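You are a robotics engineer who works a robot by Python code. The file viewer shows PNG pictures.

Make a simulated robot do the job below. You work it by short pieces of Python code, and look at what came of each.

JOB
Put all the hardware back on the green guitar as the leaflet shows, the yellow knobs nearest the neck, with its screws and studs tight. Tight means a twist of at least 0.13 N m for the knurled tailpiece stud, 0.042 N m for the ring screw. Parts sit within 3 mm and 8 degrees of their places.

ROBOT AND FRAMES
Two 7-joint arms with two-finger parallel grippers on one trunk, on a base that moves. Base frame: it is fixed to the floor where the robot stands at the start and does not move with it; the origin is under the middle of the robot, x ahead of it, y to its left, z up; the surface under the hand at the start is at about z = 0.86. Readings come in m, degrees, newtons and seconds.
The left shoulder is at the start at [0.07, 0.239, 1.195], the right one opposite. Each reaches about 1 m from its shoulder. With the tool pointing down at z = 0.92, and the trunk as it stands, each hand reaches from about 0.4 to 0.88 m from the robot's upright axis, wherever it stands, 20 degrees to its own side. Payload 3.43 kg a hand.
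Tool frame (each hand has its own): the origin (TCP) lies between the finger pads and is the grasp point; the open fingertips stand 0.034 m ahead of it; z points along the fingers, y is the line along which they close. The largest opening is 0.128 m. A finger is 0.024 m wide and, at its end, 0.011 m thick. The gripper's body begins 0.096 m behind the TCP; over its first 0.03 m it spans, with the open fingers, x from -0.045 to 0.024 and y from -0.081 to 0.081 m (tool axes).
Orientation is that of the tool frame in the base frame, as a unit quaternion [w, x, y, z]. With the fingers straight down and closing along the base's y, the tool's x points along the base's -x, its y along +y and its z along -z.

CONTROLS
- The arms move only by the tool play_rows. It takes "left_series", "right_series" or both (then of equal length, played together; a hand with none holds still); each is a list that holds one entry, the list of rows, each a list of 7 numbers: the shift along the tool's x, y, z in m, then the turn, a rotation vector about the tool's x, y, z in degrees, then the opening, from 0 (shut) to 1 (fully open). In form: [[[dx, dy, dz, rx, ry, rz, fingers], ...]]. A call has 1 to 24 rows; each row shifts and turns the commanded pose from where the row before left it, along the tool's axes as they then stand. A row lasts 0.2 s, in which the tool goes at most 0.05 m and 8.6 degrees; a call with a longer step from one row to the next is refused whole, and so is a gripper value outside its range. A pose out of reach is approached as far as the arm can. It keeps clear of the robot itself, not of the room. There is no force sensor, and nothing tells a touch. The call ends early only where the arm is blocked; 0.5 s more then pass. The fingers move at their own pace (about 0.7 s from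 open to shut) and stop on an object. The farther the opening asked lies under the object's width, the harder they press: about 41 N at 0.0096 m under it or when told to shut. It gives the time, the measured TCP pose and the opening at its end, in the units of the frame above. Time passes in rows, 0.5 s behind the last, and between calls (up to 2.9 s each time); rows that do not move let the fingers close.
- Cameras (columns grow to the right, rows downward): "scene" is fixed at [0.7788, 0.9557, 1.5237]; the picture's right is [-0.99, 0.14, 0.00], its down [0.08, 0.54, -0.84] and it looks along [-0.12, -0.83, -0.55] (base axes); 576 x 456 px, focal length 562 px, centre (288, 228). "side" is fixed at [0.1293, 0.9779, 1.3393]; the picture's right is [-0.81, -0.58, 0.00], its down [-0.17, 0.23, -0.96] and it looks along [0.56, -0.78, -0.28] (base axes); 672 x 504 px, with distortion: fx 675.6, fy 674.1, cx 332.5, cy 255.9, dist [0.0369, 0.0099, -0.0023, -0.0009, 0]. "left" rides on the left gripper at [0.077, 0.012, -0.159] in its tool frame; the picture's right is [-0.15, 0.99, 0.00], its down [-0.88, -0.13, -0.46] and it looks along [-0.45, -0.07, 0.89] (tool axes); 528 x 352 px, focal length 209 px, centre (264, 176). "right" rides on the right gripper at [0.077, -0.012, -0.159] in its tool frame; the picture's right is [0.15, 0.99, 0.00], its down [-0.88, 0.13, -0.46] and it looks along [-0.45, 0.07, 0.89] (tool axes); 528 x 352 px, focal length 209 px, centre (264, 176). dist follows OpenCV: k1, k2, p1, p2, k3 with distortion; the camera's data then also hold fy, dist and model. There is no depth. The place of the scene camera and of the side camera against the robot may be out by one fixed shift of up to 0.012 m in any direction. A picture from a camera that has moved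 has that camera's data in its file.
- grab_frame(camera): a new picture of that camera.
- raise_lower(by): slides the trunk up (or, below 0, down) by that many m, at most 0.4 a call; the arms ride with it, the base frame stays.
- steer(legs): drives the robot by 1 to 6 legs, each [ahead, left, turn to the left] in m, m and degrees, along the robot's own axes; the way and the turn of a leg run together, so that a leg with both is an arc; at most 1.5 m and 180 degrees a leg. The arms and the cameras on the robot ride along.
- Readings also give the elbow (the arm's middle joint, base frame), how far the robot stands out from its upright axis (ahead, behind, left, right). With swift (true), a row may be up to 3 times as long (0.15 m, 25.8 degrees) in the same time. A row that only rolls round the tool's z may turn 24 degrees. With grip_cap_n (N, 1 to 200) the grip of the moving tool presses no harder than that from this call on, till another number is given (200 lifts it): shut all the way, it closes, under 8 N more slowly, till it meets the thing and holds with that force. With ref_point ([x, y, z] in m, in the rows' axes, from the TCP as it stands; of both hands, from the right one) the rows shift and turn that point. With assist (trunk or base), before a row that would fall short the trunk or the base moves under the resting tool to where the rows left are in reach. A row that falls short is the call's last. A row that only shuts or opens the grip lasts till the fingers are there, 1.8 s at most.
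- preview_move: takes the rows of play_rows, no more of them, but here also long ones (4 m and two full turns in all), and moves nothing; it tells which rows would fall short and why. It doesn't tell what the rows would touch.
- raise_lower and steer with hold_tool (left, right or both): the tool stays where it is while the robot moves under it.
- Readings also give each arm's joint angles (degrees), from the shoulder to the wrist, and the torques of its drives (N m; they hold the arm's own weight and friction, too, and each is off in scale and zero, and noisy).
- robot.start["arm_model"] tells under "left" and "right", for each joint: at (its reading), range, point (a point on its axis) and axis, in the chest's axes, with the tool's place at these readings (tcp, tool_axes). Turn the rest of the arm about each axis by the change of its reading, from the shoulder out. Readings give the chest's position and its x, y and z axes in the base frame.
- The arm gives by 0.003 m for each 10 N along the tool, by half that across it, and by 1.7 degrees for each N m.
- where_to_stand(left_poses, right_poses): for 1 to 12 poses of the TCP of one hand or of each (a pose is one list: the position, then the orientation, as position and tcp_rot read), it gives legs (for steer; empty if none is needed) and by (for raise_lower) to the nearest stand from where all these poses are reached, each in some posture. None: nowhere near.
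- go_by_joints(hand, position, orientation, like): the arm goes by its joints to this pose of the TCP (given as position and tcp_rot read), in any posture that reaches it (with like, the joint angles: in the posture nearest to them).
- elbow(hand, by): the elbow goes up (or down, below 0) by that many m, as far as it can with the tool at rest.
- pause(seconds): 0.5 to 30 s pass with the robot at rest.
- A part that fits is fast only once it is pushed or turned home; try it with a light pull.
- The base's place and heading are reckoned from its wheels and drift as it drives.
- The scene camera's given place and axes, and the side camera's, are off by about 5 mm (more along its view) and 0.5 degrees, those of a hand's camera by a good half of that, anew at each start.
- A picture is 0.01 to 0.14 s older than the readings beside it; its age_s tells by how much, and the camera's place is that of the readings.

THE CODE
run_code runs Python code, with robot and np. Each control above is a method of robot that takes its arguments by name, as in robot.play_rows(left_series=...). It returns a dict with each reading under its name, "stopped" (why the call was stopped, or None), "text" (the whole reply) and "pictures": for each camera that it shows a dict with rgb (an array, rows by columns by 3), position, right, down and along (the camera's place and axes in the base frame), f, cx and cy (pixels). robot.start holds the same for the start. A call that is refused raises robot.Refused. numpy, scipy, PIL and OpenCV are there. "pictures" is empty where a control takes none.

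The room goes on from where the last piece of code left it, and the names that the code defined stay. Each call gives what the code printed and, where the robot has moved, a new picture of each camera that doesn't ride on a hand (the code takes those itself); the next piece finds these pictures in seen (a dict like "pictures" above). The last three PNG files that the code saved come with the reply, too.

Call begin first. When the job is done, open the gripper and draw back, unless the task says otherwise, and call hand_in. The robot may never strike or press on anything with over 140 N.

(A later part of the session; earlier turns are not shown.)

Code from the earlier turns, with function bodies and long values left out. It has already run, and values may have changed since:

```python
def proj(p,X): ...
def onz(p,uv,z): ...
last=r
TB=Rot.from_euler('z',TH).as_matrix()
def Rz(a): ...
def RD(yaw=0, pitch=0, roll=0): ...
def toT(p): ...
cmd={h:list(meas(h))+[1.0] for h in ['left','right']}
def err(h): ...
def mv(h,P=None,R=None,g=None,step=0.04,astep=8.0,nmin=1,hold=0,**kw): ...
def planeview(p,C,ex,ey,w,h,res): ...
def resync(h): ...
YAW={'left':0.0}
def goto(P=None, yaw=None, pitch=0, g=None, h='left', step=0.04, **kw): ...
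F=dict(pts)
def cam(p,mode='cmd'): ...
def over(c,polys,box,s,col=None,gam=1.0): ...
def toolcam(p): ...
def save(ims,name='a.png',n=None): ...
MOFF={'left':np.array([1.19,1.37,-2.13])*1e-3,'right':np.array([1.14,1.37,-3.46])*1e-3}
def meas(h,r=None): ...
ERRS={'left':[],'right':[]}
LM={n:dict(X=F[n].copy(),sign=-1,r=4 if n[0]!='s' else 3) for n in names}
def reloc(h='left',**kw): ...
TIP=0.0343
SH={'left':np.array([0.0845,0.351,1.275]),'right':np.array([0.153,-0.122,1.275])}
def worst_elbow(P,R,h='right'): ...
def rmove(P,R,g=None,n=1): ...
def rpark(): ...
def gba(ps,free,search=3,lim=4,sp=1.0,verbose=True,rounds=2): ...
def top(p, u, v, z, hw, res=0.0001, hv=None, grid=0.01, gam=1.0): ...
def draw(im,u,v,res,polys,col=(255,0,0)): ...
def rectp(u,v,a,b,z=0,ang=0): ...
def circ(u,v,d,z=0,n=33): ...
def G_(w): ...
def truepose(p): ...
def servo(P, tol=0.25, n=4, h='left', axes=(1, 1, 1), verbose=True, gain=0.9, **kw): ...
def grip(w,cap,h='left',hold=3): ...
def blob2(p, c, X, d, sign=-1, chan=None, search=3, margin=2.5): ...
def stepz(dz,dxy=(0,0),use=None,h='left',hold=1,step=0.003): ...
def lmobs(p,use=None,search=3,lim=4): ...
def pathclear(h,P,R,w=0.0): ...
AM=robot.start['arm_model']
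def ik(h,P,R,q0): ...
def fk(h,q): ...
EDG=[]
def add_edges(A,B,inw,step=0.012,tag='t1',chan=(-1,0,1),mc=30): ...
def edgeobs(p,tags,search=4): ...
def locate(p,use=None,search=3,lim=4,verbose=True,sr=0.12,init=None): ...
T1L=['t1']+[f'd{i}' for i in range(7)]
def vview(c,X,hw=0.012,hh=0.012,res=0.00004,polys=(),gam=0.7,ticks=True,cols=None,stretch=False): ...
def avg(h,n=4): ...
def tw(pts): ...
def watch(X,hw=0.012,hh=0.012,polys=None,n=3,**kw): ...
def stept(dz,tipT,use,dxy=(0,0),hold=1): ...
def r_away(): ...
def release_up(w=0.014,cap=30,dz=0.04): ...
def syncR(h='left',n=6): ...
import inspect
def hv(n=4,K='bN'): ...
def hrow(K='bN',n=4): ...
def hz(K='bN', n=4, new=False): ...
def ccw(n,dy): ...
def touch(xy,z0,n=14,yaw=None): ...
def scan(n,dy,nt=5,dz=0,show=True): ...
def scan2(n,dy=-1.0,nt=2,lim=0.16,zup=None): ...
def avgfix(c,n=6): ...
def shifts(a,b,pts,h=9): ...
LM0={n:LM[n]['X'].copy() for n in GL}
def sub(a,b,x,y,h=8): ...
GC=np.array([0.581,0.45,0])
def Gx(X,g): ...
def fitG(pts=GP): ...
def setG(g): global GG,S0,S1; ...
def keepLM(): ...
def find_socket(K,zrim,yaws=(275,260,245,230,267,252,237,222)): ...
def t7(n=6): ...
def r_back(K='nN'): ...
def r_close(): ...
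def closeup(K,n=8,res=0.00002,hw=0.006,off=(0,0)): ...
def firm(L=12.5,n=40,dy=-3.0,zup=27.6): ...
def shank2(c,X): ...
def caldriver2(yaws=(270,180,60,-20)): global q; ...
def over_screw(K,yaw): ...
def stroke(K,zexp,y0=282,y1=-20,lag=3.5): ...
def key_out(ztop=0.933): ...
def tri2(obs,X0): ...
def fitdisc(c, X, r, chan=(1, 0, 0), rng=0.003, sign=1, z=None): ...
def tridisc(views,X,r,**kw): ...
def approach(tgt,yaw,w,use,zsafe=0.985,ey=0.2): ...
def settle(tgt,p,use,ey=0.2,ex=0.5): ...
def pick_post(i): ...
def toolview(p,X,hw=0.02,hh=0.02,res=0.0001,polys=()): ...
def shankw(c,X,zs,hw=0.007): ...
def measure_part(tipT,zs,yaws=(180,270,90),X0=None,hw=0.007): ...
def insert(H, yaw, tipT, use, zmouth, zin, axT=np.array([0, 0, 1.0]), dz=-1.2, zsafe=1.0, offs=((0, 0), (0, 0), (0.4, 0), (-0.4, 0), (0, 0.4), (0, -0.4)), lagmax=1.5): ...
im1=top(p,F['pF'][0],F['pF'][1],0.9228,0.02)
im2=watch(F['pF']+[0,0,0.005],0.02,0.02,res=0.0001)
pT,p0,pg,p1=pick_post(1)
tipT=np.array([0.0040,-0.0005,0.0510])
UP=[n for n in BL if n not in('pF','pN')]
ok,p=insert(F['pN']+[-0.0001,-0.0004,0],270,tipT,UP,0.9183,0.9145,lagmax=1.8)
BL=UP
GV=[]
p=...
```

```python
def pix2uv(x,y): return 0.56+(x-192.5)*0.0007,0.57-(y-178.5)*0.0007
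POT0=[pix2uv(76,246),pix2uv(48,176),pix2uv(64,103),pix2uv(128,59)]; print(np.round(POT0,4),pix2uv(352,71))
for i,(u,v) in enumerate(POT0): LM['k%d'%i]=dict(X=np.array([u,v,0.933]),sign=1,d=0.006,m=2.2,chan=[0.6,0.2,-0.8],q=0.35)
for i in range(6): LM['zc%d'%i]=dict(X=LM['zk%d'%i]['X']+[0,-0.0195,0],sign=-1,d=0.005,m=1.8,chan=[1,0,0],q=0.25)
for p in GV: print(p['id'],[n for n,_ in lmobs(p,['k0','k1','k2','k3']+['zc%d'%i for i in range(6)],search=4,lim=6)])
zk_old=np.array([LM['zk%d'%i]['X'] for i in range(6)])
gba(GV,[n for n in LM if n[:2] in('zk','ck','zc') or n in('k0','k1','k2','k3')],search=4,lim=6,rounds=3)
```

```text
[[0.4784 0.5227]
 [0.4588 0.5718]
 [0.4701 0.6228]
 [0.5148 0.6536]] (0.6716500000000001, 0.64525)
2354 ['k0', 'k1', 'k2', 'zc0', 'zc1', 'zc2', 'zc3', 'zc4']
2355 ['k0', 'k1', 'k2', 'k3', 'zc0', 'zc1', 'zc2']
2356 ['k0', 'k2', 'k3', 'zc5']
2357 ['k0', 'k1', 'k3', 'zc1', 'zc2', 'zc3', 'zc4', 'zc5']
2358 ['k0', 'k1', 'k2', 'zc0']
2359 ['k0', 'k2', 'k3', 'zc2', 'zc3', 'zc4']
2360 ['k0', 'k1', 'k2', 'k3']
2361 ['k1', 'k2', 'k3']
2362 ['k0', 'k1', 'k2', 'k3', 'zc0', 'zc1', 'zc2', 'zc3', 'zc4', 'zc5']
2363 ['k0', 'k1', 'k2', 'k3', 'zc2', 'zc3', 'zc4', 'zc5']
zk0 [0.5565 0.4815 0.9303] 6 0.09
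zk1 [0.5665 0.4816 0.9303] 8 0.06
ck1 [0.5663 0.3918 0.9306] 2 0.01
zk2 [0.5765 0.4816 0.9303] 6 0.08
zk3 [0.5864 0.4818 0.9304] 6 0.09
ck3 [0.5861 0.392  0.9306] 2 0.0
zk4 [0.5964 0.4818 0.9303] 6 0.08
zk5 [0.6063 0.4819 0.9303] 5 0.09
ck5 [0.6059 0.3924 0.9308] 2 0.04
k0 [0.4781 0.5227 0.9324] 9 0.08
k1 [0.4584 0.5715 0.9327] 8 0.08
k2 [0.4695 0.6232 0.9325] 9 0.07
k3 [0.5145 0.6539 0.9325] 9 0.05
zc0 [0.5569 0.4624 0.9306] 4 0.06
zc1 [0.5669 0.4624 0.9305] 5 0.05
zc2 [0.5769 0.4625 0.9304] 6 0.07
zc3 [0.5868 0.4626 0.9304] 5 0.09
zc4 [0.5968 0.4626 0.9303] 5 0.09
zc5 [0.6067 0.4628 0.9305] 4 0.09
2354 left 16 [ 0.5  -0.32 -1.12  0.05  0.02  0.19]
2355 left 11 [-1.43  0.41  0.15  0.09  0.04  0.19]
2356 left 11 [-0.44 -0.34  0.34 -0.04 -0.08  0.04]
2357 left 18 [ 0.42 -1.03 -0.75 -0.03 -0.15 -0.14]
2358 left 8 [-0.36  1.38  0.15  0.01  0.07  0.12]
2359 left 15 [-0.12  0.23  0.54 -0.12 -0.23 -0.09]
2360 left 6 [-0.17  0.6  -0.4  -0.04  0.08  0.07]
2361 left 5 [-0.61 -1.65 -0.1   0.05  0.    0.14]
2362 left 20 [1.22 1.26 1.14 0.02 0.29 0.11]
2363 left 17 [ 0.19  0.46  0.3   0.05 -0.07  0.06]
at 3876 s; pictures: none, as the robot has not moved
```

```python
A_=np.array([LM['ck%d'%i]['X'] for i in (1,3,5)]); kk=np.polyfit([1,3,5],A_,1)
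for i in range(6): LM['ck%d'%i]['X']=kk[0]*i+kk[1]
GL=[n for n in LM if n[:2] in('pN','pF','sN','sF','zk','ck','zc') or n[0]=='d' or n in('k0','k1','k2','k3')]
def keepLM():
    for n in GL: LM0[n]=(LM[n]['X']-GC-np.array([GG[0],GG[1],0])*1e-3)@Rz(GG[2])+GC
keepLM(); BL=[n for n in GL if n not in('pN','pF','d0','d1','d2','d3')]
goto([0.56,0.45,1.05],0,g=G_(0.03))
print(SH)
for h in ('left','right'):
    q0=np.array(last[h+'_joint angles'])
    for P in ([0.707,-0.090,0.905],[0.707,-0.1225,0.905],[0.707,0.10,0.905],[0.581,0.516,0.96],[0.581,0.562,0.955]):
        o=[]
        for yaw in (0,180,90,-90):
            s_,r_=ik(h,np.array(P),RD(yaw),q0 if h=='left' else np.array(robot.start['right_joint angles'])); o.append(round(float(r_),1))
        print(h,P,o,np.round(worst_elbow(np.array(P),RD(0),h),3))
```

```text
{'left': array([0.0845, 0.351 , 1.275 ]), 'right': array([ 0.153, -0.122,  1.275])}
left [0.707, -0.09, 0.905] [21.3, 114.4, 21.3, 57.4] [0.104 0.775]
left [0.707, -0.1225, 0.905] [32.7, 118.5, 32.7, 56.8] [0.087 0.794]
left [0.707, 0.1, 0.905] [0.0, 110.2, 0.0, 57.4] [0.05  0.684]
left [0.581, 0.516, 0.96] [0.0, 198.1, 0.0, 64.9] [0.198 0.529]
left [0.581, 0.562, 0.955] [0.0, 220.8, 0.0, 71.9] [0.24  0.546]
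right [0.707, -0.09, 0.905] [0.0, 168.5, 48.5, 0.0] [-0.352  0.571]
right [0.707, -0.1225, 0.905] [0.0, 178.1, 52.0, 0.0] [-0.373  0.57 ]
right [0.707, 0.1, 0.905] [0.0, 110.2, 38.7, 0.0] [-0.2    0.612]
right [0.581, 0.516, 0.96] [34.7, 111.0, 36.0, 34.7] [0.236 0.772]
right [0.581, 0.562, 0.955] [55.8, 127.0, 56.9, 55.8] [0.258 0.811]
at 3877 s; pictures: scene, side
```

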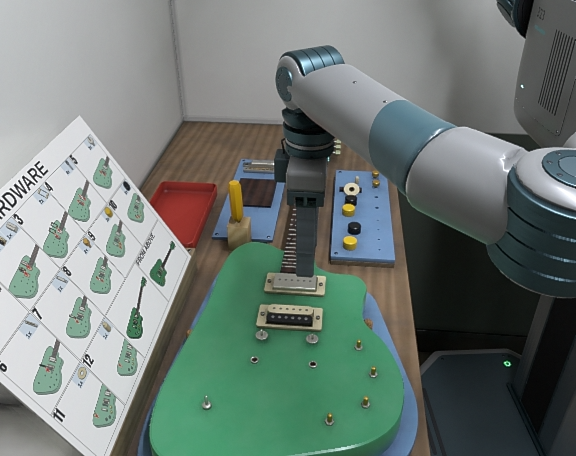

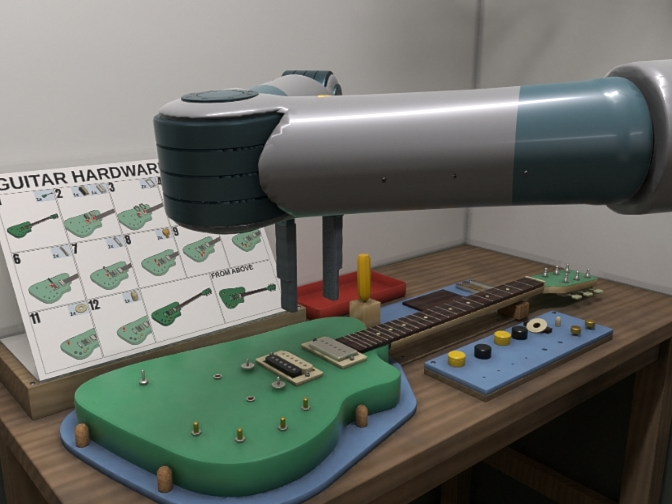

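```python
print(RD(0,20)[:,2],T1L)
T2L=['t2','d0','d1','d2','d3']
goto([0.58,0.25,1.06],0); goto([0.62,0.08,1.03],0,pitch=20,g=G_(0.06))
FV=[]
for (u,v,z,yaw,pi) in [(0.69,0.0,0.96,0,20),(0.70,-0.07,0.945,0,22),(0.70,-0.115,0.945,0,25),(0.76,-0.10,0.94,0,40),(0.70,-0.09,0.94,-40,30)]:
    R=RD(yaw,pi); assert pathclear('left',[u,v,z],R,0.06)>0.008,(u,v,pathclear('left',[u,v,z],R,0.06))
    try: mv('left',[u,v,z],R); YAW['left']=yaw
    except RuntimeError as e: print(str(e)[:300]); continue
    mv('left',hold=1); p=avg('left',4); locate(p,use=T2L); FV.append(p); print(np.round(last['left_joint angles']))
    if p['ok']: cmd['left'][0]=cmd['left'][0]+p['dev'][:3]*1e-3
save([top(p,0.707,-0.106,0.878,0.06,0.00015,hv=0.035) for p in FV],n=2)
```

```text
[ 0.342   0.     -0.9397] ['t1', 'd0', 'd1', 'd2', 'd3', 'd4', 'd5', 'd6']
locate: too few ['d0']
[  81.   -7.  -94.   80. -118.   82.  -99.]
locate: too few []
[  80.  -18.  -96.   67. -120.   79. -100.]
preview: left hand would fall short: row 2 (row 2: joint 2 at its end (1 is at the shoulder); short by 0.005 m and 0.0 degrees; no clear posture reaches the last pose from here; it does with the base 0.1 m ahead and 0.0 to the left; it does with the tool turned by [-13.0, 3.0, -6.0] degrees about th
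locate: too few []
[  79.  -23. -103.   58. -135.   70.  -94.]
Traceback (most recent call last):
  File "code177", line 6, in <module>
    R=RD(yaw,pi); assert pathclear('left',[u,v,z],R,0.06)>0.008,(u,v,pathclear('left',[u,v,z],R,0.06))
                         ^^^^^^^^^^^^^^^^^^^^^^^^^^^^^^^^^^^^^^
AssertionError: (0.7, -0.09, np.float64(-0.016669872981077694))
at 3888 s; pictures: scene, side
```

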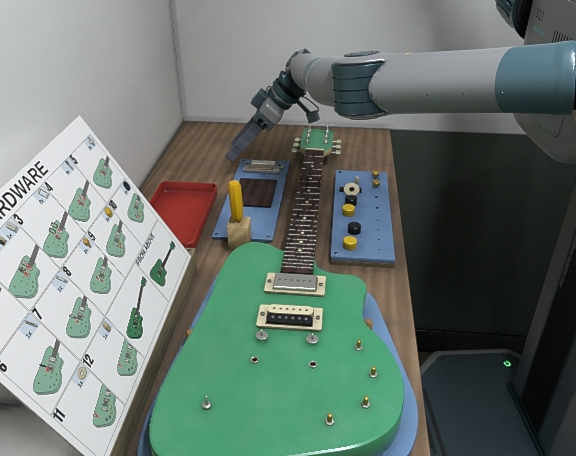

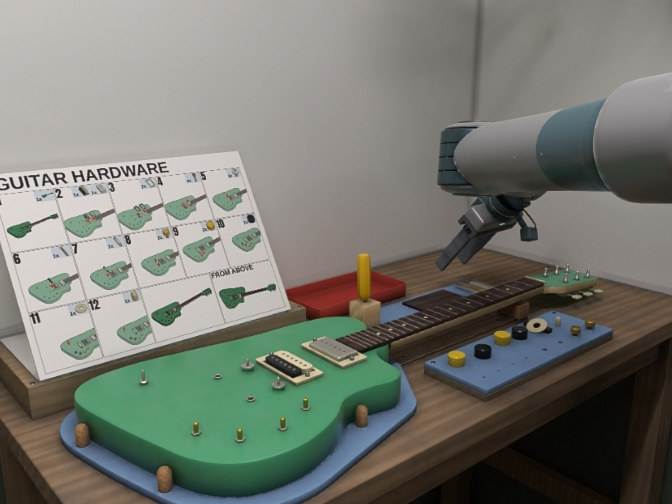

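```python
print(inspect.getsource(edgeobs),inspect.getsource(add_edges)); print(AM['left']['range'])
try: print(set(e[-1] if isinstance(e[-1],str) else '' for e in EDG))
except Exception as e: print(e)
save([top(p,0.707,-0.106,0.878,0.06,0.00015,hv=0.035) for p in FV],n=2)
save([np.uint8(p['rgb']) for p in FV],name='b.png',n=2)
```

```text
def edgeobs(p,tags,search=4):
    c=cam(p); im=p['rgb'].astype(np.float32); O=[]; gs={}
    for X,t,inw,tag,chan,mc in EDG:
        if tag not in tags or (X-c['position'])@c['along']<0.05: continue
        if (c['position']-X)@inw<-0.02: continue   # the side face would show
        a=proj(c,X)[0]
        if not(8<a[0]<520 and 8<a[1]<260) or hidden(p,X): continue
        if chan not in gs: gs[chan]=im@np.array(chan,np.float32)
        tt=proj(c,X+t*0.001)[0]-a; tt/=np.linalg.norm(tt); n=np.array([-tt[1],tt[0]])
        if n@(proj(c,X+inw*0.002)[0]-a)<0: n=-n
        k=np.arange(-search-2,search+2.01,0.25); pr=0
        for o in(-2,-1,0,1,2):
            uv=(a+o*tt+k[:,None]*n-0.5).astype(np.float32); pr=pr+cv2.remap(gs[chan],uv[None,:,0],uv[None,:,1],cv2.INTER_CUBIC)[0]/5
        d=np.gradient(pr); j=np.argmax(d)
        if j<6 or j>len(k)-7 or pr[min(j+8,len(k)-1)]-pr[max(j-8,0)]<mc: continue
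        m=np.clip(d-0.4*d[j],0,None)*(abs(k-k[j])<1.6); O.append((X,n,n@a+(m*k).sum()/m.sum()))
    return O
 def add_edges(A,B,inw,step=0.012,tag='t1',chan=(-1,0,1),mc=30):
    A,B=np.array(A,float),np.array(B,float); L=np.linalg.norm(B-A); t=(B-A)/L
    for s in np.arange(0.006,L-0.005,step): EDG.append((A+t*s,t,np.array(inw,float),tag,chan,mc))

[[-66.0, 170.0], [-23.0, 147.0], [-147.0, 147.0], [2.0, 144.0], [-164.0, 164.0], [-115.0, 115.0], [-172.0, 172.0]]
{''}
at 3888 s; pictures: a.png, b.png
```

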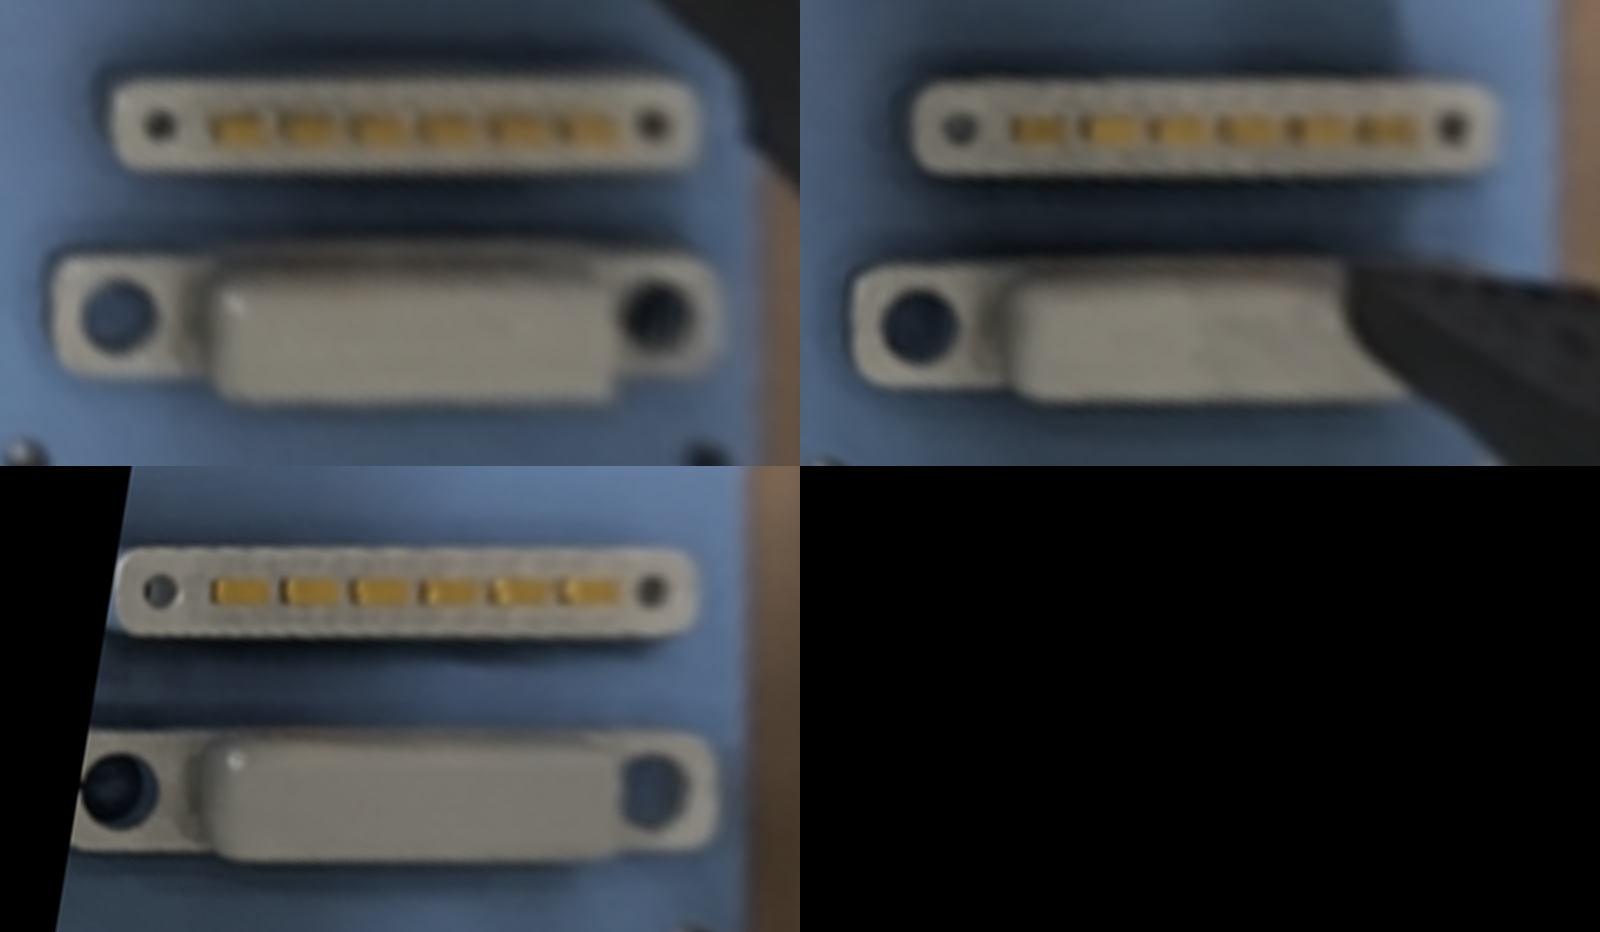

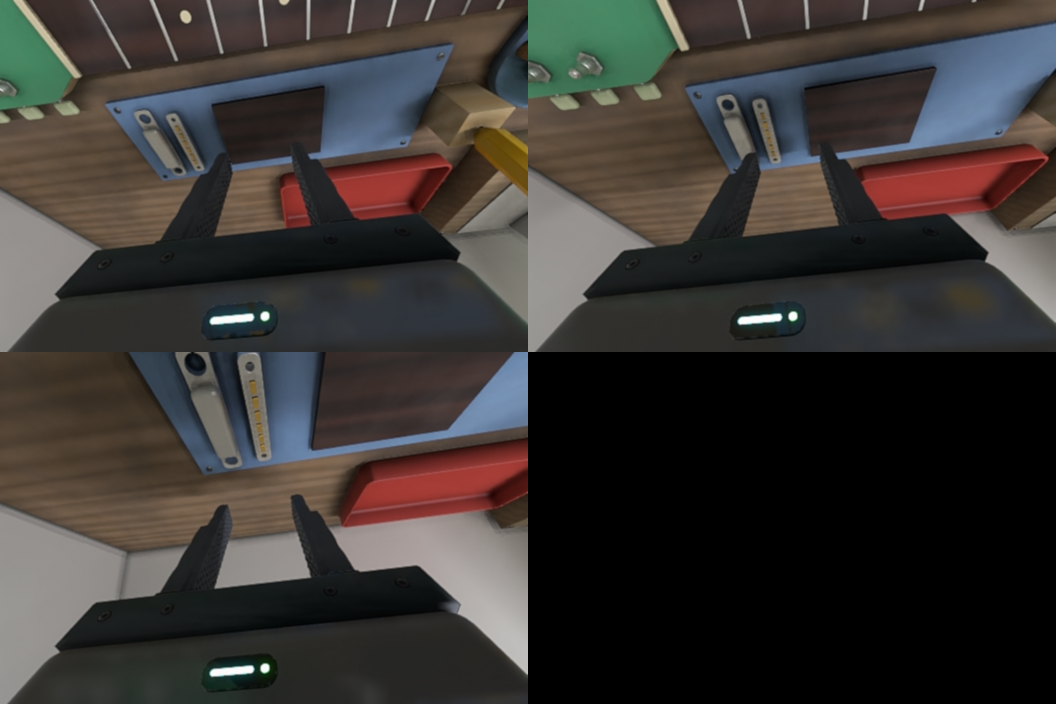

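```python
mv('left',[0.68,0.0,1.02],RD(0,20)); 
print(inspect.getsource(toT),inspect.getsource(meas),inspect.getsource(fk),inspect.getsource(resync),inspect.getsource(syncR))
for k,v in last.items():
    if k not in('pictures','text') and 'joint' not in k: print(k,v)
RT_=Rz(14.3)
print([ (h,(RT_@np.array(last[h+'_elbow'])).round(3)) for h in ('left','right')])
```

```text
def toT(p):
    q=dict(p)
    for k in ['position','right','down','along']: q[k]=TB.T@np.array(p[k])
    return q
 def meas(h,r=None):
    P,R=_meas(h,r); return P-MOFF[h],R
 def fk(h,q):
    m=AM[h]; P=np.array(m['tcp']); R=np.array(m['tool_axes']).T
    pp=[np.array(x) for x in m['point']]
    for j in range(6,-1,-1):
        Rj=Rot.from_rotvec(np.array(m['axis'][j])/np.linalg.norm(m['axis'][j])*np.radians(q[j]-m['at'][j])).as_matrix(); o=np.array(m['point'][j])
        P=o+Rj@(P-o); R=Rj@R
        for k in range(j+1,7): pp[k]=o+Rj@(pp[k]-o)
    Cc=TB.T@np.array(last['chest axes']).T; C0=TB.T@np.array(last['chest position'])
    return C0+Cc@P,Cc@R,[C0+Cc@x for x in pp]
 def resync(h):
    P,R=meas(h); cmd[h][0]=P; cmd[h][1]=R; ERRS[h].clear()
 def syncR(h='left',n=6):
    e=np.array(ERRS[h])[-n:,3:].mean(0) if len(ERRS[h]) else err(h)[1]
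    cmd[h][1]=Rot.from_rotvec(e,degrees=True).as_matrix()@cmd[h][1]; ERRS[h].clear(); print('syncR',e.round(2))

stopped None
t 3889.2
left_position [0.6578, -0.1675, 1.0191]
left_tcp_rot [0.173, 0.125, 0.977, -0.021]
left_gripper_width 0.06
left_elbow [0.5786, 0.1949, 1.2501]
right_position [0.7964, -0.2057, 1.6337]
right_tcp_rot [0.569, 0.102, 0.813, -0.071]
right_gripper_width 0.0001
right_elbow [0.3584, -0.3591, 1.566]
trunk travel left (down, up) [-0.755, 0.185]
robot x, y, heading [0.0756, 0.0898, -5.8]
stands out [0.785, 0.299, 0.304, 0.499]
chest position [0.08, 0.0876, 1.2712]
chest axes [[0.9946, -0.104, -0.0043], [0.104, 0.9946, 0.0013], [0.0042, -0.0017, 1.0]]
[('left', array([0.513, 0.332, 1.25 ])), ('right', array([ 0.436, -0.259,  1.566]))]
at 3889 s; pictures: scene, side
```

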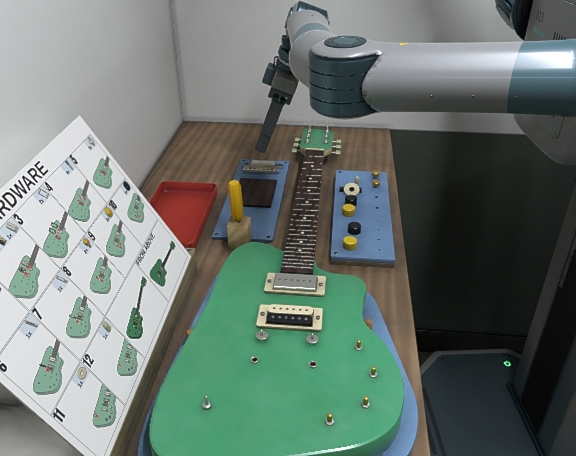

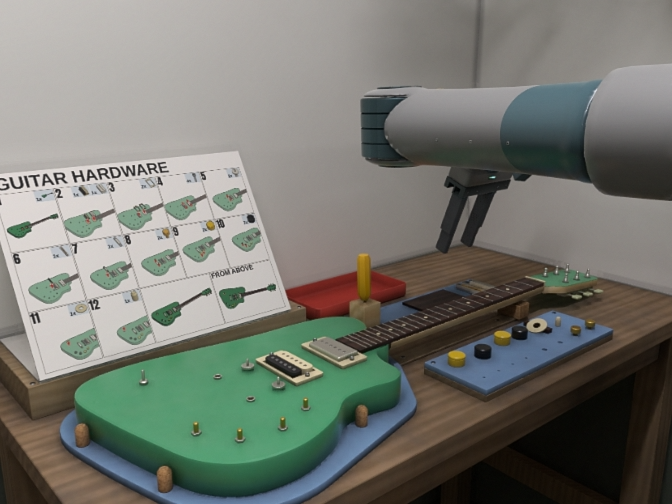

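```python
mv('left',[0.62,0.12,1.06],RD(0,10))
rmove([0.80,0.14,1.66],RD(0,70))
print([ (h,(RT_@np.array(last[h+'_elbow'])).round(3)) for h in ('left','right')],last['stands out'])
def basemove(leg):
    global last
    b0=np.array(last['robot x, y, heading']); r=robot.steer(legs=[leg]); last=r; b1=np.array(r['robot x, y, heading']); print(r['stopped'],b0,b1)
    c0=TB.T@np.r_[b0[:2],0]; c1=TB.T@np.r_[b1[:2],0]; dR=Rz(b1[2]-b0[2])
    for h in cmd:
        cmd[h][0]=c1+dR@(cmd[h][0]-c0); cmd[h][1]=dR@cmd[h][1]; SH[h]=c1+dR@(SH[h]-c0); ERRS[h].clear(); print(h,err(h))
e_el=(RT_@np.array(last['right_elbow']))[1]
if e_el-0.09>-0.33: basemove([0,-0.09,0])
print([ (h,(RT_@np.array(last[h+'_elbow'])).round(3)) for h in ('left','right')],SH)
```

```text
[('left', array([0.503, 0.451, 1.268])), ('right', array([ 0.439, -0.138,  1.598]))] [0.784, 0.299, 0.336, 0.377]
None [ 0.0756  0.0898 -5.8   ] [ 0.0676  0.0012 -6.    ]
left (array([-3.5898,  2.0362,  0.63  ]), array([-0.1781, -0.3166, -0.165 ]))
right (array([-1.9904,  2.54  , -4.04  ]), array([-0.1338,  0.1035,  0.243 ]))
[('left', array([0.514, 0.364, 1.267])), ('right', array([ 0.451, -0.229,  1.595]))] {'left': array([0.0995, 0.2631, 1.275 ]), 'right': array([ 0.1663, -0.2102,  1.275 ])}
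at 3895 s; pictures: scene, side
```

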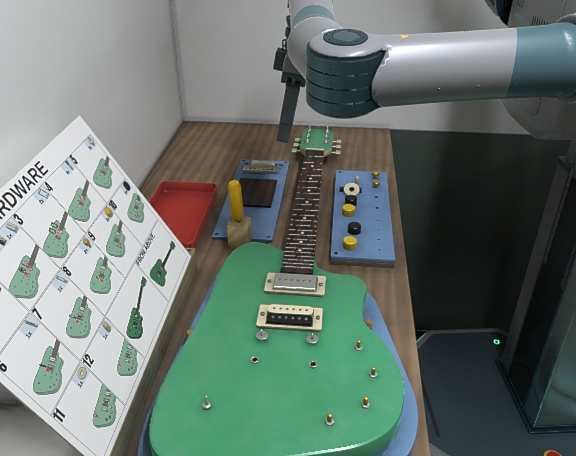

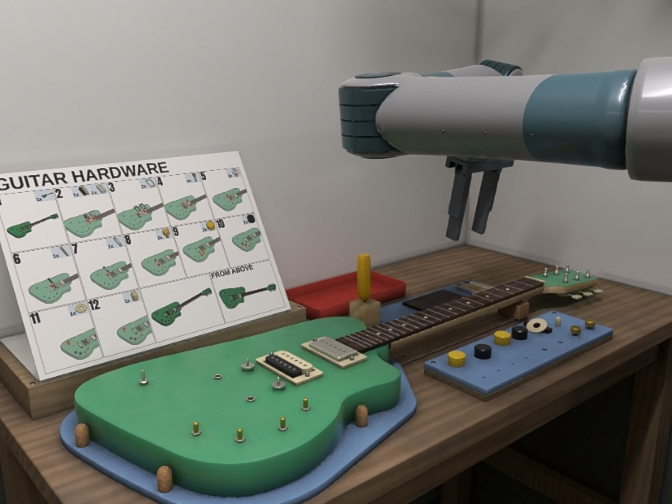

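```python
YAW['left']=0; goto([0.58,0.05,1.0],0,g=G_(0.07)); mv('left',hold=1)
p=avg('left',3); d=locate(p,use=T1L,search=5,lim=8); print(err('left'),(p['tcp'][0]-truepose(p)[0])*1000,MOFF)
p=reloc(use=T1L); mv('left',hold=1); print(err('left'))
FV=[]
for (u,v,z,yaw,pi) in [(0.64,-0.04,1.0,0,0),(0.67,-0.08,0.97,0,5),(0.66,-0.05,0.99,90,0),(0.66,-0.03,0.99,150,0),(0.69,-0.05,0.96,60,0)]:
    try: goto([u,v,z],yaw,pi)
    except RuntimeError as e: print(str(e)[:300]); continue
    mv('left',hold=1); p=avg('left',4); locate(p,use=T1L); FV.append(p); print(np.round(last['left_joint angles']))
    if p['ok']: cmd['left'][0]=cmd['left'][0]+p['dev'][:3]*1e-3
save([top(p,0.70,-0.08,0.8685,0.09,0.0004,hv=0.10) for p in FV],n=3)
```

```text
dev [-3.7   2.83  1.71 -0.3   0.12 -0.22] n 7 48 res 0.49 0.11 ['d0', 'd1', 'd2', 'd6']
(array([-3.5925,  2.8768, -0.07  ]), array([-0.1989, -0.2559, -0.2911])) [ 0.1113  0.0484 -1.7832] {'left': array([ 0.0012,  0.0014, -0.0021]), 'right': array([ 0.0011,  0.0014, -0.0035])}
dev [-3.71  2.83  1.72 -0.29  0.12 -0.22] n 7 48 res 0.49 0.13 ['d0', 'd1', 'd2', 'd6']
(array([ 0.1456, -0.047 , -1.7862]), array([-0.1989, -0.2559, -0.2911]))
dev [ 1.66  0.11  0.36 -0.25 -0.16 -0.04] n 5 3 res 0.06 0.06 []
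[  83.   -2.  -88.   83.  -98.   92. -104.]
dev [-0.27 -2.63 -0.21 -0.06 -0.05  0.34] n 3 0 res 0.09  []
[  82.   -8.  -90.   75. -103.   87. -106.]
dev [-1.09  0.38  0.01  0.05 -0.12 -0.02] n 0 16 res  0.04 []
[  79.   -4.  -82.   78. -104.   96.  -18.]
dev [ 0.61 -1.08  0.15  0.04 -0.21  0.07] n 2 2 res 0.03 0.03 []
[  75.   -2.  -78.   80. -108.  100.   40.]
dev [-0.34  0.7   0.7   0.   -0.09  0.12] n 3 0 res 0.06  []
[  79.   -6.  -86.   69. -102.   91.  -54.]
at 3910 s; pictures: scene, side, a.png
```

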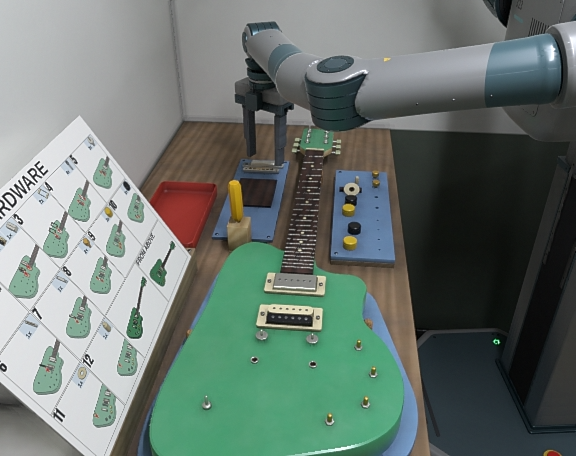

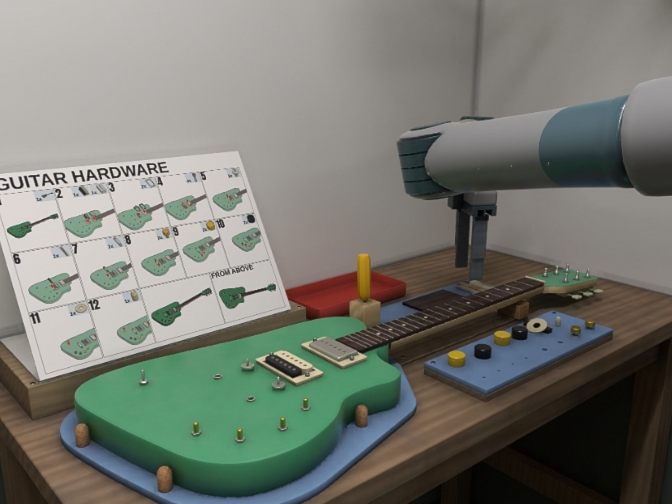

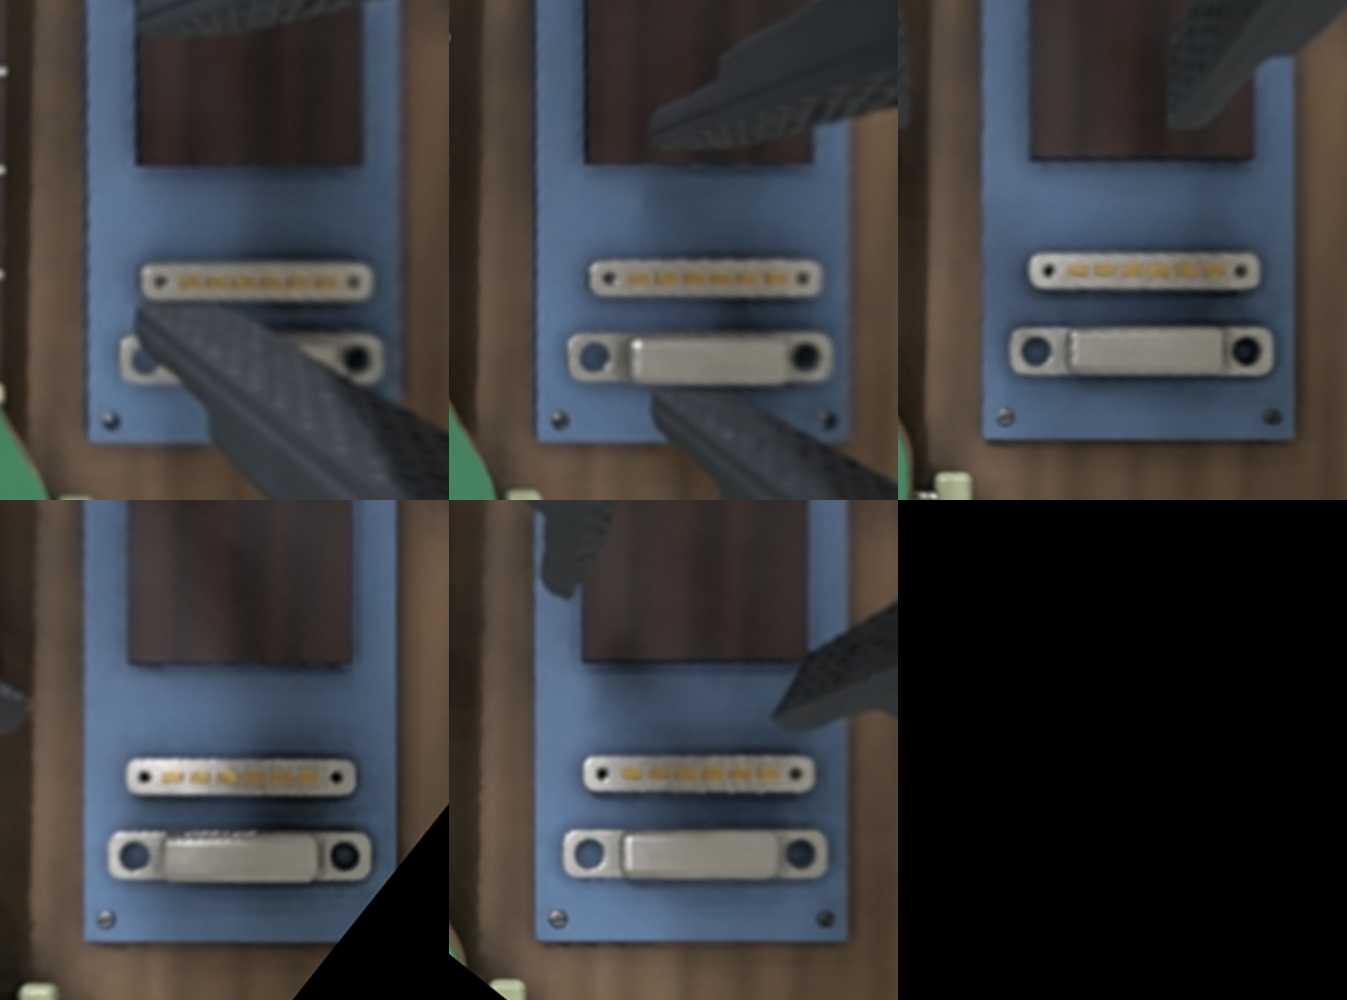

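```python
LM['tN']=dict(X=np.array([0.6655,-0.1222,0.873]),sign=-1,d=0.011,m=1.5,chan=[1,0,0],q=0.25)
LM['tF']=dict(X=np.array([0.7480,-0.1222,0.873]),sign=-1,d=0.011,m=1.5,chan=[1,0,0],q=0.25)
LM['wN']=dict(X=np.array([0.6535,-0.1478,0.869]),sign=-1,d=0.007,m=2.0,chan=[-0.6,0,1],q=0.3)
LM['wF']=dict(X=np.array([0.7605,-0.1478,0.869]),sign=-1,d=0.007,m=2.0,chan=[-0.6,0,1],q=0.3)
for n in('br_N','br_F'): LM[n]['chan']=[1,0,0]; LM[n]['d']=0.0048; LM[n]['q']=0.25
T2=['br_N','br_F','tN','tF','wN','wF']
for p in FV: print([(n,(uv-proj(cam(p),LM[n]['X'])[0]).round(1).tolist()) for n,uv in lmobs(p,T2,search=4,lim=6)])
gba(FV,T2,search=4,lim=6,rounds=3)
pol=[circ(*LM[n]['X'][:2],LM[n]['d'],LM[n]['X'][2]) for n in T2]
bc=(LM['br_N']['X']+LM['br_F']['X'])/2; tc=(LM['tN']['X']+LM['tF']['X'])/2
pol+=[rectp(bc[0],bc[1],0.087,0.0135,bc[2]),rectp(tc[0],tc[1],0.099,0.018,tc[2]),rectp(tc[0],tc[1],0.058,0.018,tc[2]+0.01)]
save([vview(cam(p),(bc+tc)/2,0.06,0.045,0.00015,polys=pol)[0] for p in (FV[1],FV[2],FV[3],FV[4])],n=2)
```

```text
[('br_N', [0.1, -0.1]), ('br_F', [0.0, 0.0]), ('wN', [-0.5, 1.0])]
[('br_N', [-0.1, -0.2]), ('br_F', [-0.1, -0.1]), ('tN', [0.4, 0.6]), ('tF', [0.4, 0.7]), ('wN', [-0.3, 0.9]), ('wF', [-0.1, 0.8])]
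[('br_N', [0.8, 0.3]), ('br_F', [1.0, 0.2]), ('tN', [0.8, 1.4]), ('tF', [0.6, 1.3]), ('wN', [0.2, 0.5]), ('wF', [0.8, 0.7])]
[('br_N', [0.3, 0.1]), ('br_F', [0.6, 0.4]), ('tN', [0.1, 0.9]), ('tF', [0.1, 0.5]), ('wN', [0.7, -0.0])]
[('br_N', [0.2, -0.2]), ('br_F', [0.2, -0.3]), ('tN', [0.5, 0.7]), ('tF', [0.1, 0.9]), ('wN', [-0.4, 0.1]), ('wF', [0.0, 0.2])]
br_N [ 0.6698 -0.0906  0.8783] 5 0.05
br_F [ 0.7439 -0.0907  0.8784] 5 0.04
tN [ 0.6651 -0.1215  0.8754] 4 0.06
tF [ 0.7475 -0.1216  0.8748] 4 0.05
wN [ 0.6536 -0.1481  0.8711] 5 0.06
wF [ 0.7591 -0.1475  0.8716] 3 0.07
2369 left 9 [ 1.94  0.05  0.22 -0.29  0.17 -0.09]
2370 left 9 [-0.08 -2.67 -0.38 -0.13  0.25  0.33]
2371 left 9 [-0.48 -0.16  0.26 -0.11  0.03  0.01]
2372 left 7 [ 0.99 -0.97  0.16 -0.02 -0.03  0.15]
2373 left 10 [ 0.13  0.65  0.49 -0.16  0.37  0.19]
at 3910 s; pictures: a.png
```

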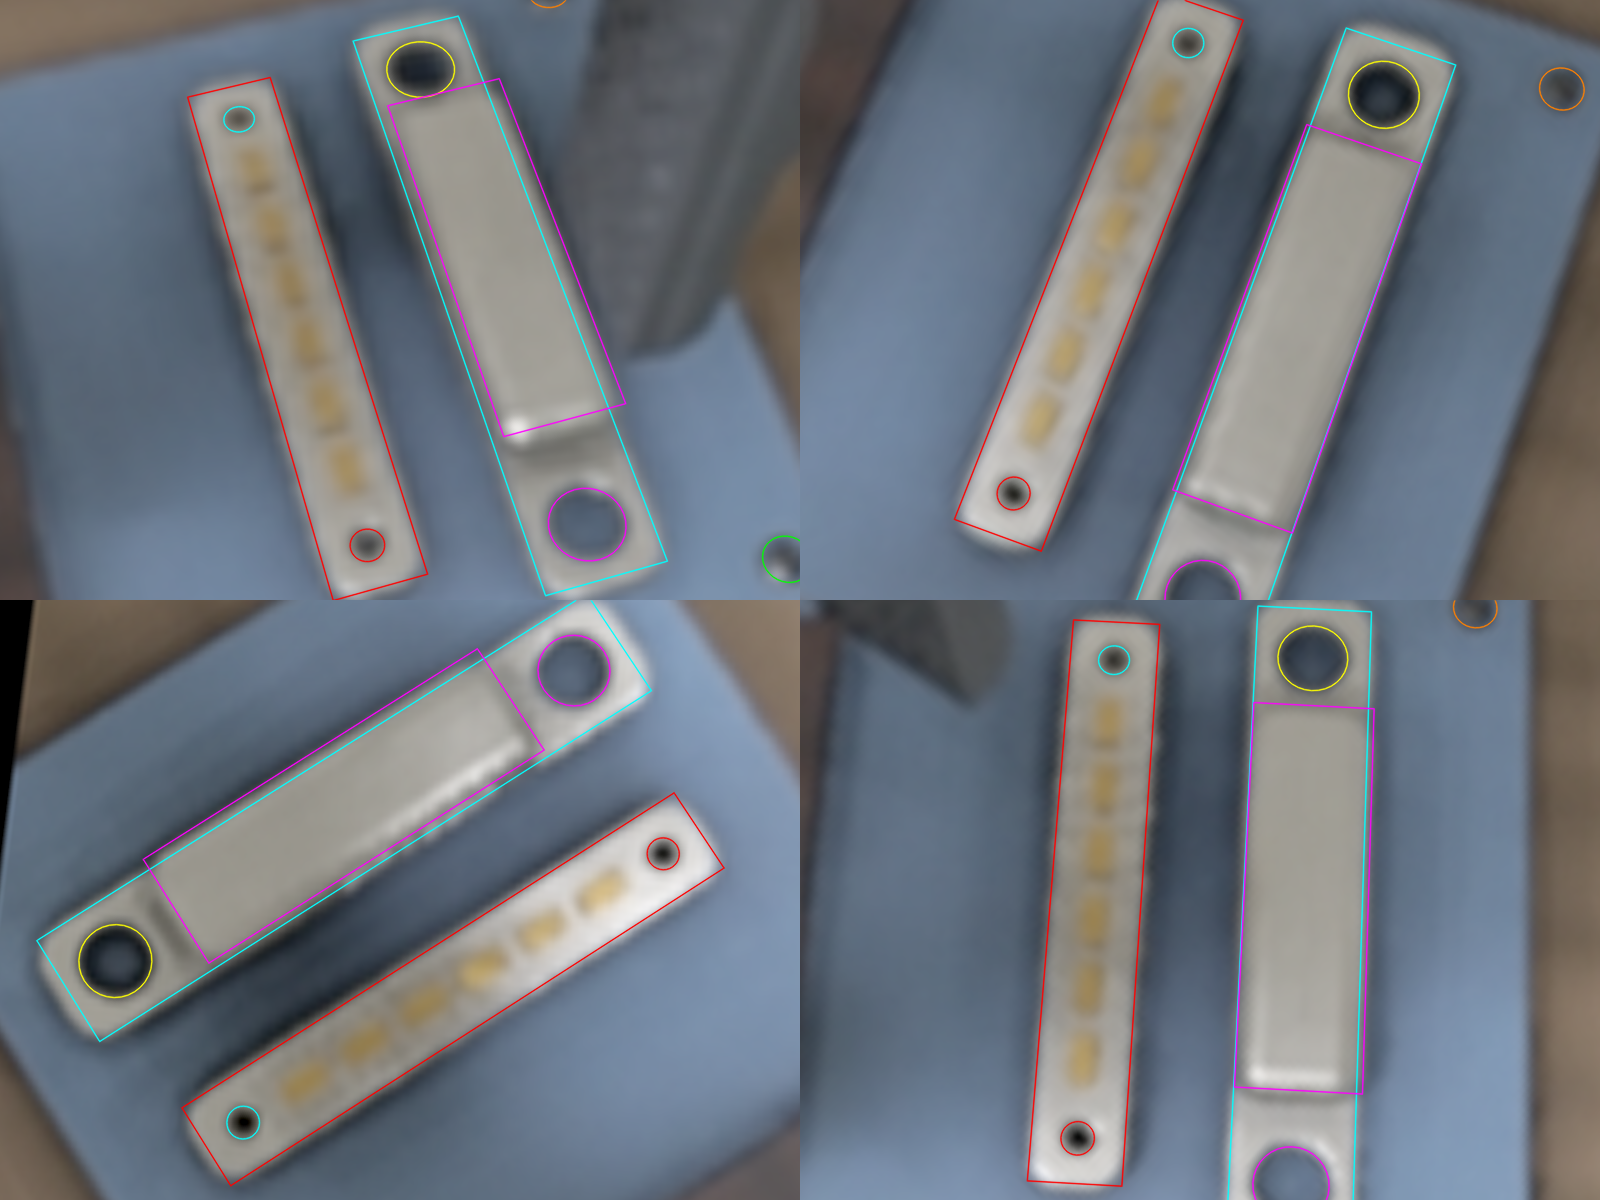

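```python
T2L=T2+['d0','d1','d2','d3']
tgt=np.array([bc[0],bc[1]+0.0003+0.0003,0.8728+TIP])
goto([0.69,-0.06,0.97],0,g=G_(0.0168))
p=approach(tgt,0,0.0168,T2L,zsafe=0.96)
p=servo(tgt+[0,0,0.0125],n=6,tol=0.25,use=T2L,gain=0.6,axes=(1,1,0)); locate(p,use=T2L); print(last['left_gripper_width'])
def fing(w):
    return [np.array([[-.012,s*w/2,TIP],[.012,s*w/2,TIP],[.012,s*(w/2+.011),TIP],[-.012,s*(w/2+.011),TIP],[-.012,s*w/2,TIP]]) for s in(1,-1)]
P_,R_=truepose(p); save([vview(cam(p),bc,0.04,0.05,0.00012,polys=pol+[P_+f@R_.T for f in fing(0.0168)])[0]])
```

```text
dev [-0.5   0.31 -0.46  0.01 -0.01  0.17] n 4 0 res 0.08  []
servo e [-0.19  0.03  0.  ] rot [-0.06 -0.03  0.17]
dev [ 1.17 -0.57  0.11 -0.06 -0.03  0.17] n 4 0 res 0.1  []
0.0168
at 3915 s; pictures: scene, side, a.png
```

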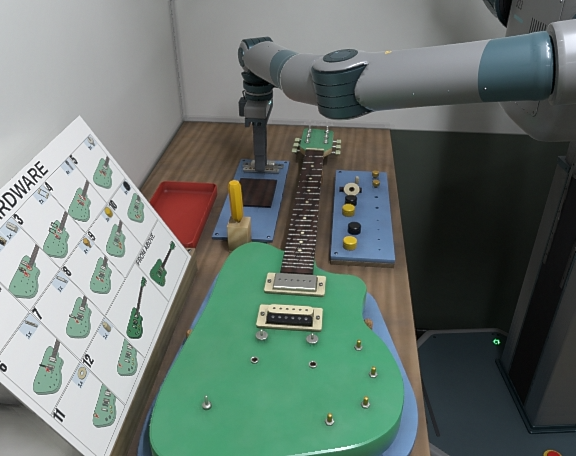

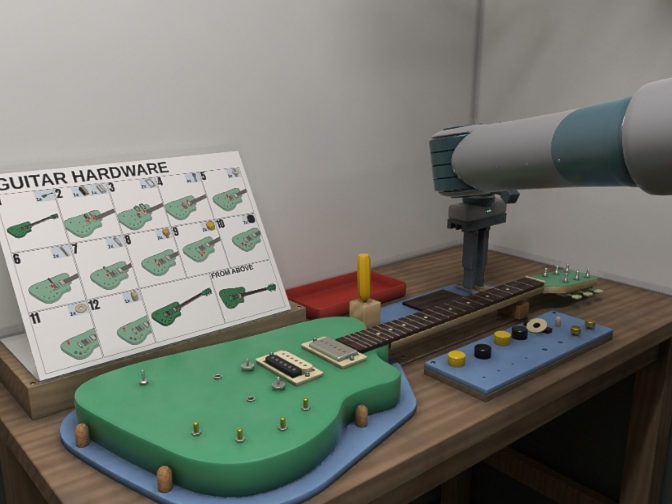

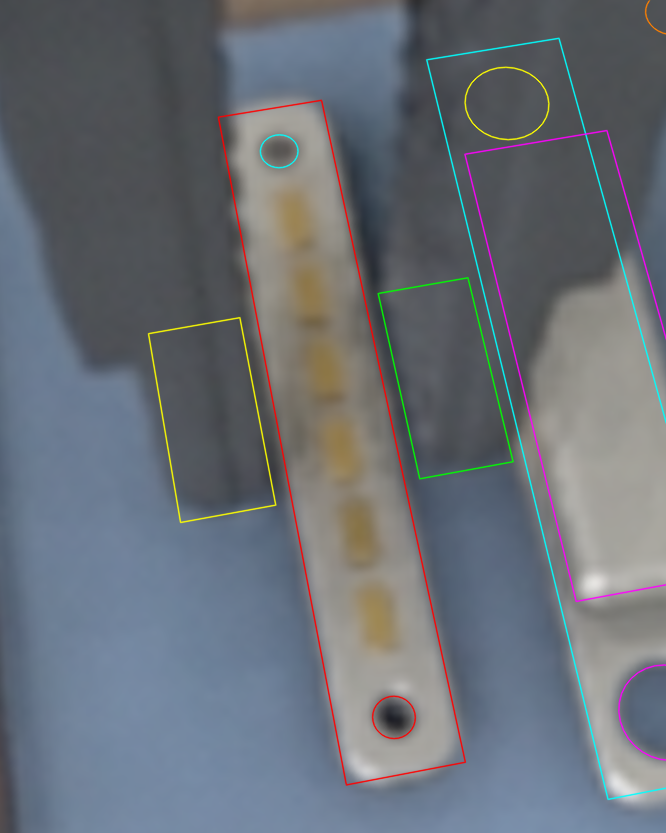

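```python
for k in range(5):
    p=stepz(-2.4,use=T2L)
    assert p['dev'][2]<2.0
tgt2=tgt+[0,-0.0003,0]; p0=settle(tgt2,p,T2L,ey=0.3)
grip(0,30); pg=avg('left',3); locate(pg,use=['tN','wN','d0','d1','d2']); Pg,Rg=truepose(pg); zb=(Rg.T@(bc-Pg))[2]; print('bridge top in tool',Rg.T@(bc-Pg))
mv('left',cmd['left'][0]+[0,0,0.02],step=0.004); mv('left',cmd['left'][0]+[0,0,0.05],step=0.02,hold=1)
def holes_in_hand(p,z,xs,d,**kw):
    t=toolcam(p); o=[]
    for x in xs:
        b=blob2(p,t,np.array([x,-0.0003,z]),d,search=3,margin=1.8,**kw); o.append(onz(t,b[0],z)); print(np.round(b[1:],3))
    return np.array(o)
p1=avg('left',5); Hb=holes_in_hand(p1,zb,(0.037,-0.037),0.0048,chan=[1,0,0]); print(Hb*1000)
save([over(toolcam(p1),[circ(h[0],h[1],0.0048,h[2]) for h in Hb],(200,70,330,210),6)])
```

```text
cmd [ 0.7059 -0.0895  0.9161] true [ 0.7069 -0.09    0.916 ] dev [ 1.   -0.58 -0.1  -0.1   0.02  0.2 ] w 0.0168
cmd [ 0.7059 -0.0895  0.9137] true [ 0.7065 -0.0904  0.9137] dev [ 0.61 -0.94  0.   -0.09 -0.01  0.16] w 0.0168
cmd [ 0.7059 -0.0895  0.9113] true [ 0.7068 -0.0902  0.9115] dev [ 0.89 -0.76  0.22 -0.05  0.03  0.17] w 0.0168
cmd [ 0.7059 -0.0895  0.9089] true [ 0.7071 -0.09    0.9094] dev [ 1.28 -0.52  0.56 -0.05  0.04  0.16] w 0.0168
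cmd [ 0.7059 -0.0895  0.9065] true [ 0.7074 -0.09    0.907 ] dev [ 1.52 -0.52  0.51 -0.05  0.04  0.21] w 0.0168
e [ 0.33 -0.11  0.18] 0
width 0.012
dev [1.19 0.02 1.75 0.06 0.02 0.1 ] n 2 0 res 0.06  []
bridge top in tool [ 0.0002 -0.0012  0.03  ]
[-31.909  12.341 121.354   0.005]
[-46.29    9.498  89.434   0.007]
[[ 36.1337   0.4374  29.9887]
 [-38.3191   1.4722  29.9887]]
at 3922 s; pictures: scene, side, a.png
```

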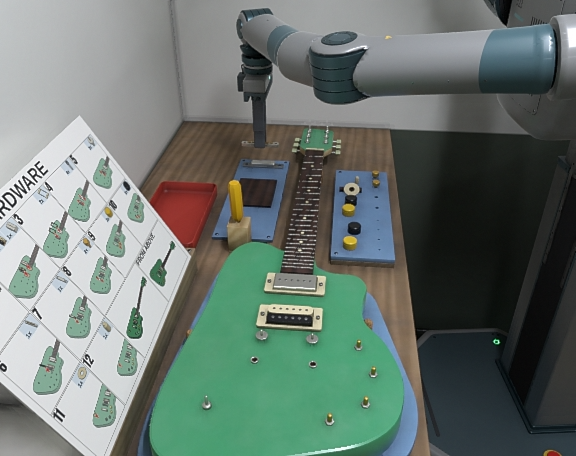

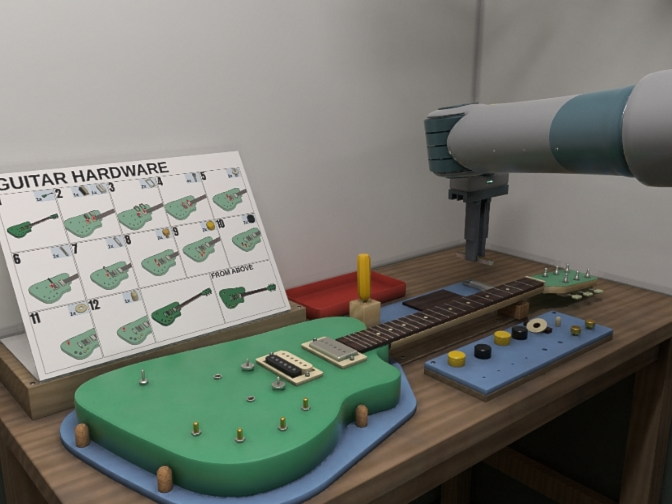

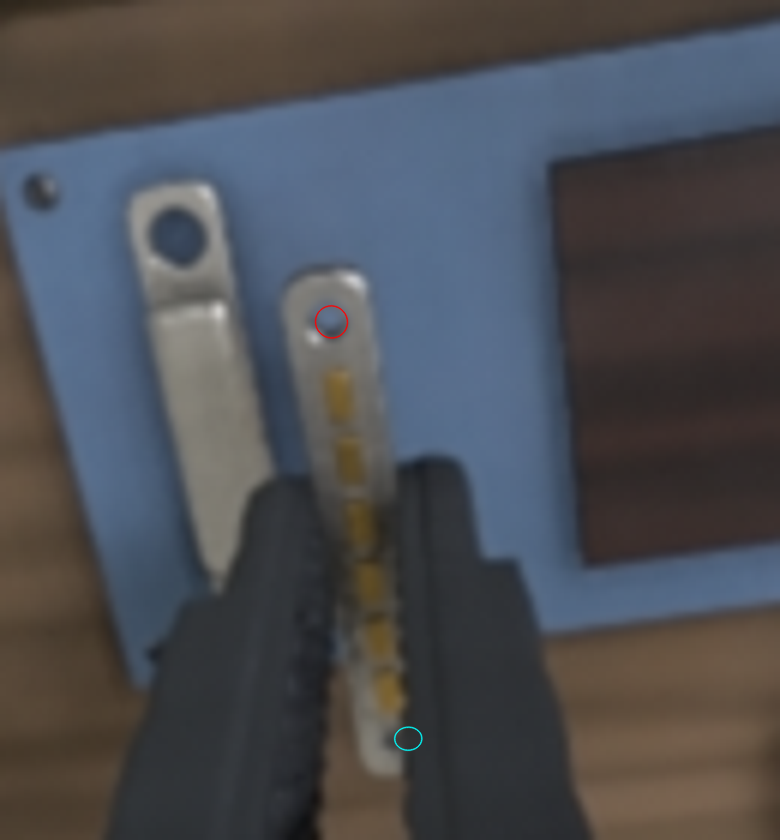

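```python
Hg=holes_in_hand(pg,zb,(0.037,),0.0048,chan=[1,0,0]); print(Hg*1000)
H0=holes_in_hand(p0,zb,(0.037,-0.037),0.0048,chan=[1,0,0]); print(H0*1000)
def saddles(p,z):
    im=planeview(toolcam(p),np.array([0,0,z]),np.array([1.,0,0]),np.array([0,1.,0]),0.1,0.02,0.0001).astype(float); y=np.clip(im[...,0]-im[...,2]-30,0,None); o=[]
    for k in range(6):
        x0=int(500+(k-2.5)*104); w=y[:,x0-52:x0+52]; o.append([(w.sum(0)@np.arange(x0-52,x0+52))/w.sum()/10-50,(w.sum(1)@np.arange(200))/w.sum()/10-10])
    return np.array(o),np.uint8(im)
ims=[]
for p in (p0,pg,p1): o,im=saddles(p,zb-0.001); print(o.round(2).tolist()); ims.append(im)
save(ims,n=1)
```

```text
[-116.529   12.727  138.711    0.004]
[[36.6034  0.2037 29.9887]]
[-107.735    7.928  126.401    0.004]
[-63.587   2.134 124.615   0.005]
[[ 36.4783  -0.3529  29.9887]
 [-38.3524  -0.7139  29.9887]]
[[-27.58, -0.72], [-16.97, -0.7], [-6.7, -0.64], [3.78, -0.61], [14.53, -0.6], [25.16, -0.64]]
[[-27.39, -0.51], [-17.19, -0.46], [-6.51, -0.37], [3.79, -0.35], [14.28, -0.25], [25.16, -0.16]]
[[-27.61, -0.51], [-17.52, -0.46], [-6.86, -0.46], [3.81, -0.37], [14.77, -0.24], [25.27, -0.19]]
at 3922 s; pictures: a.png
```

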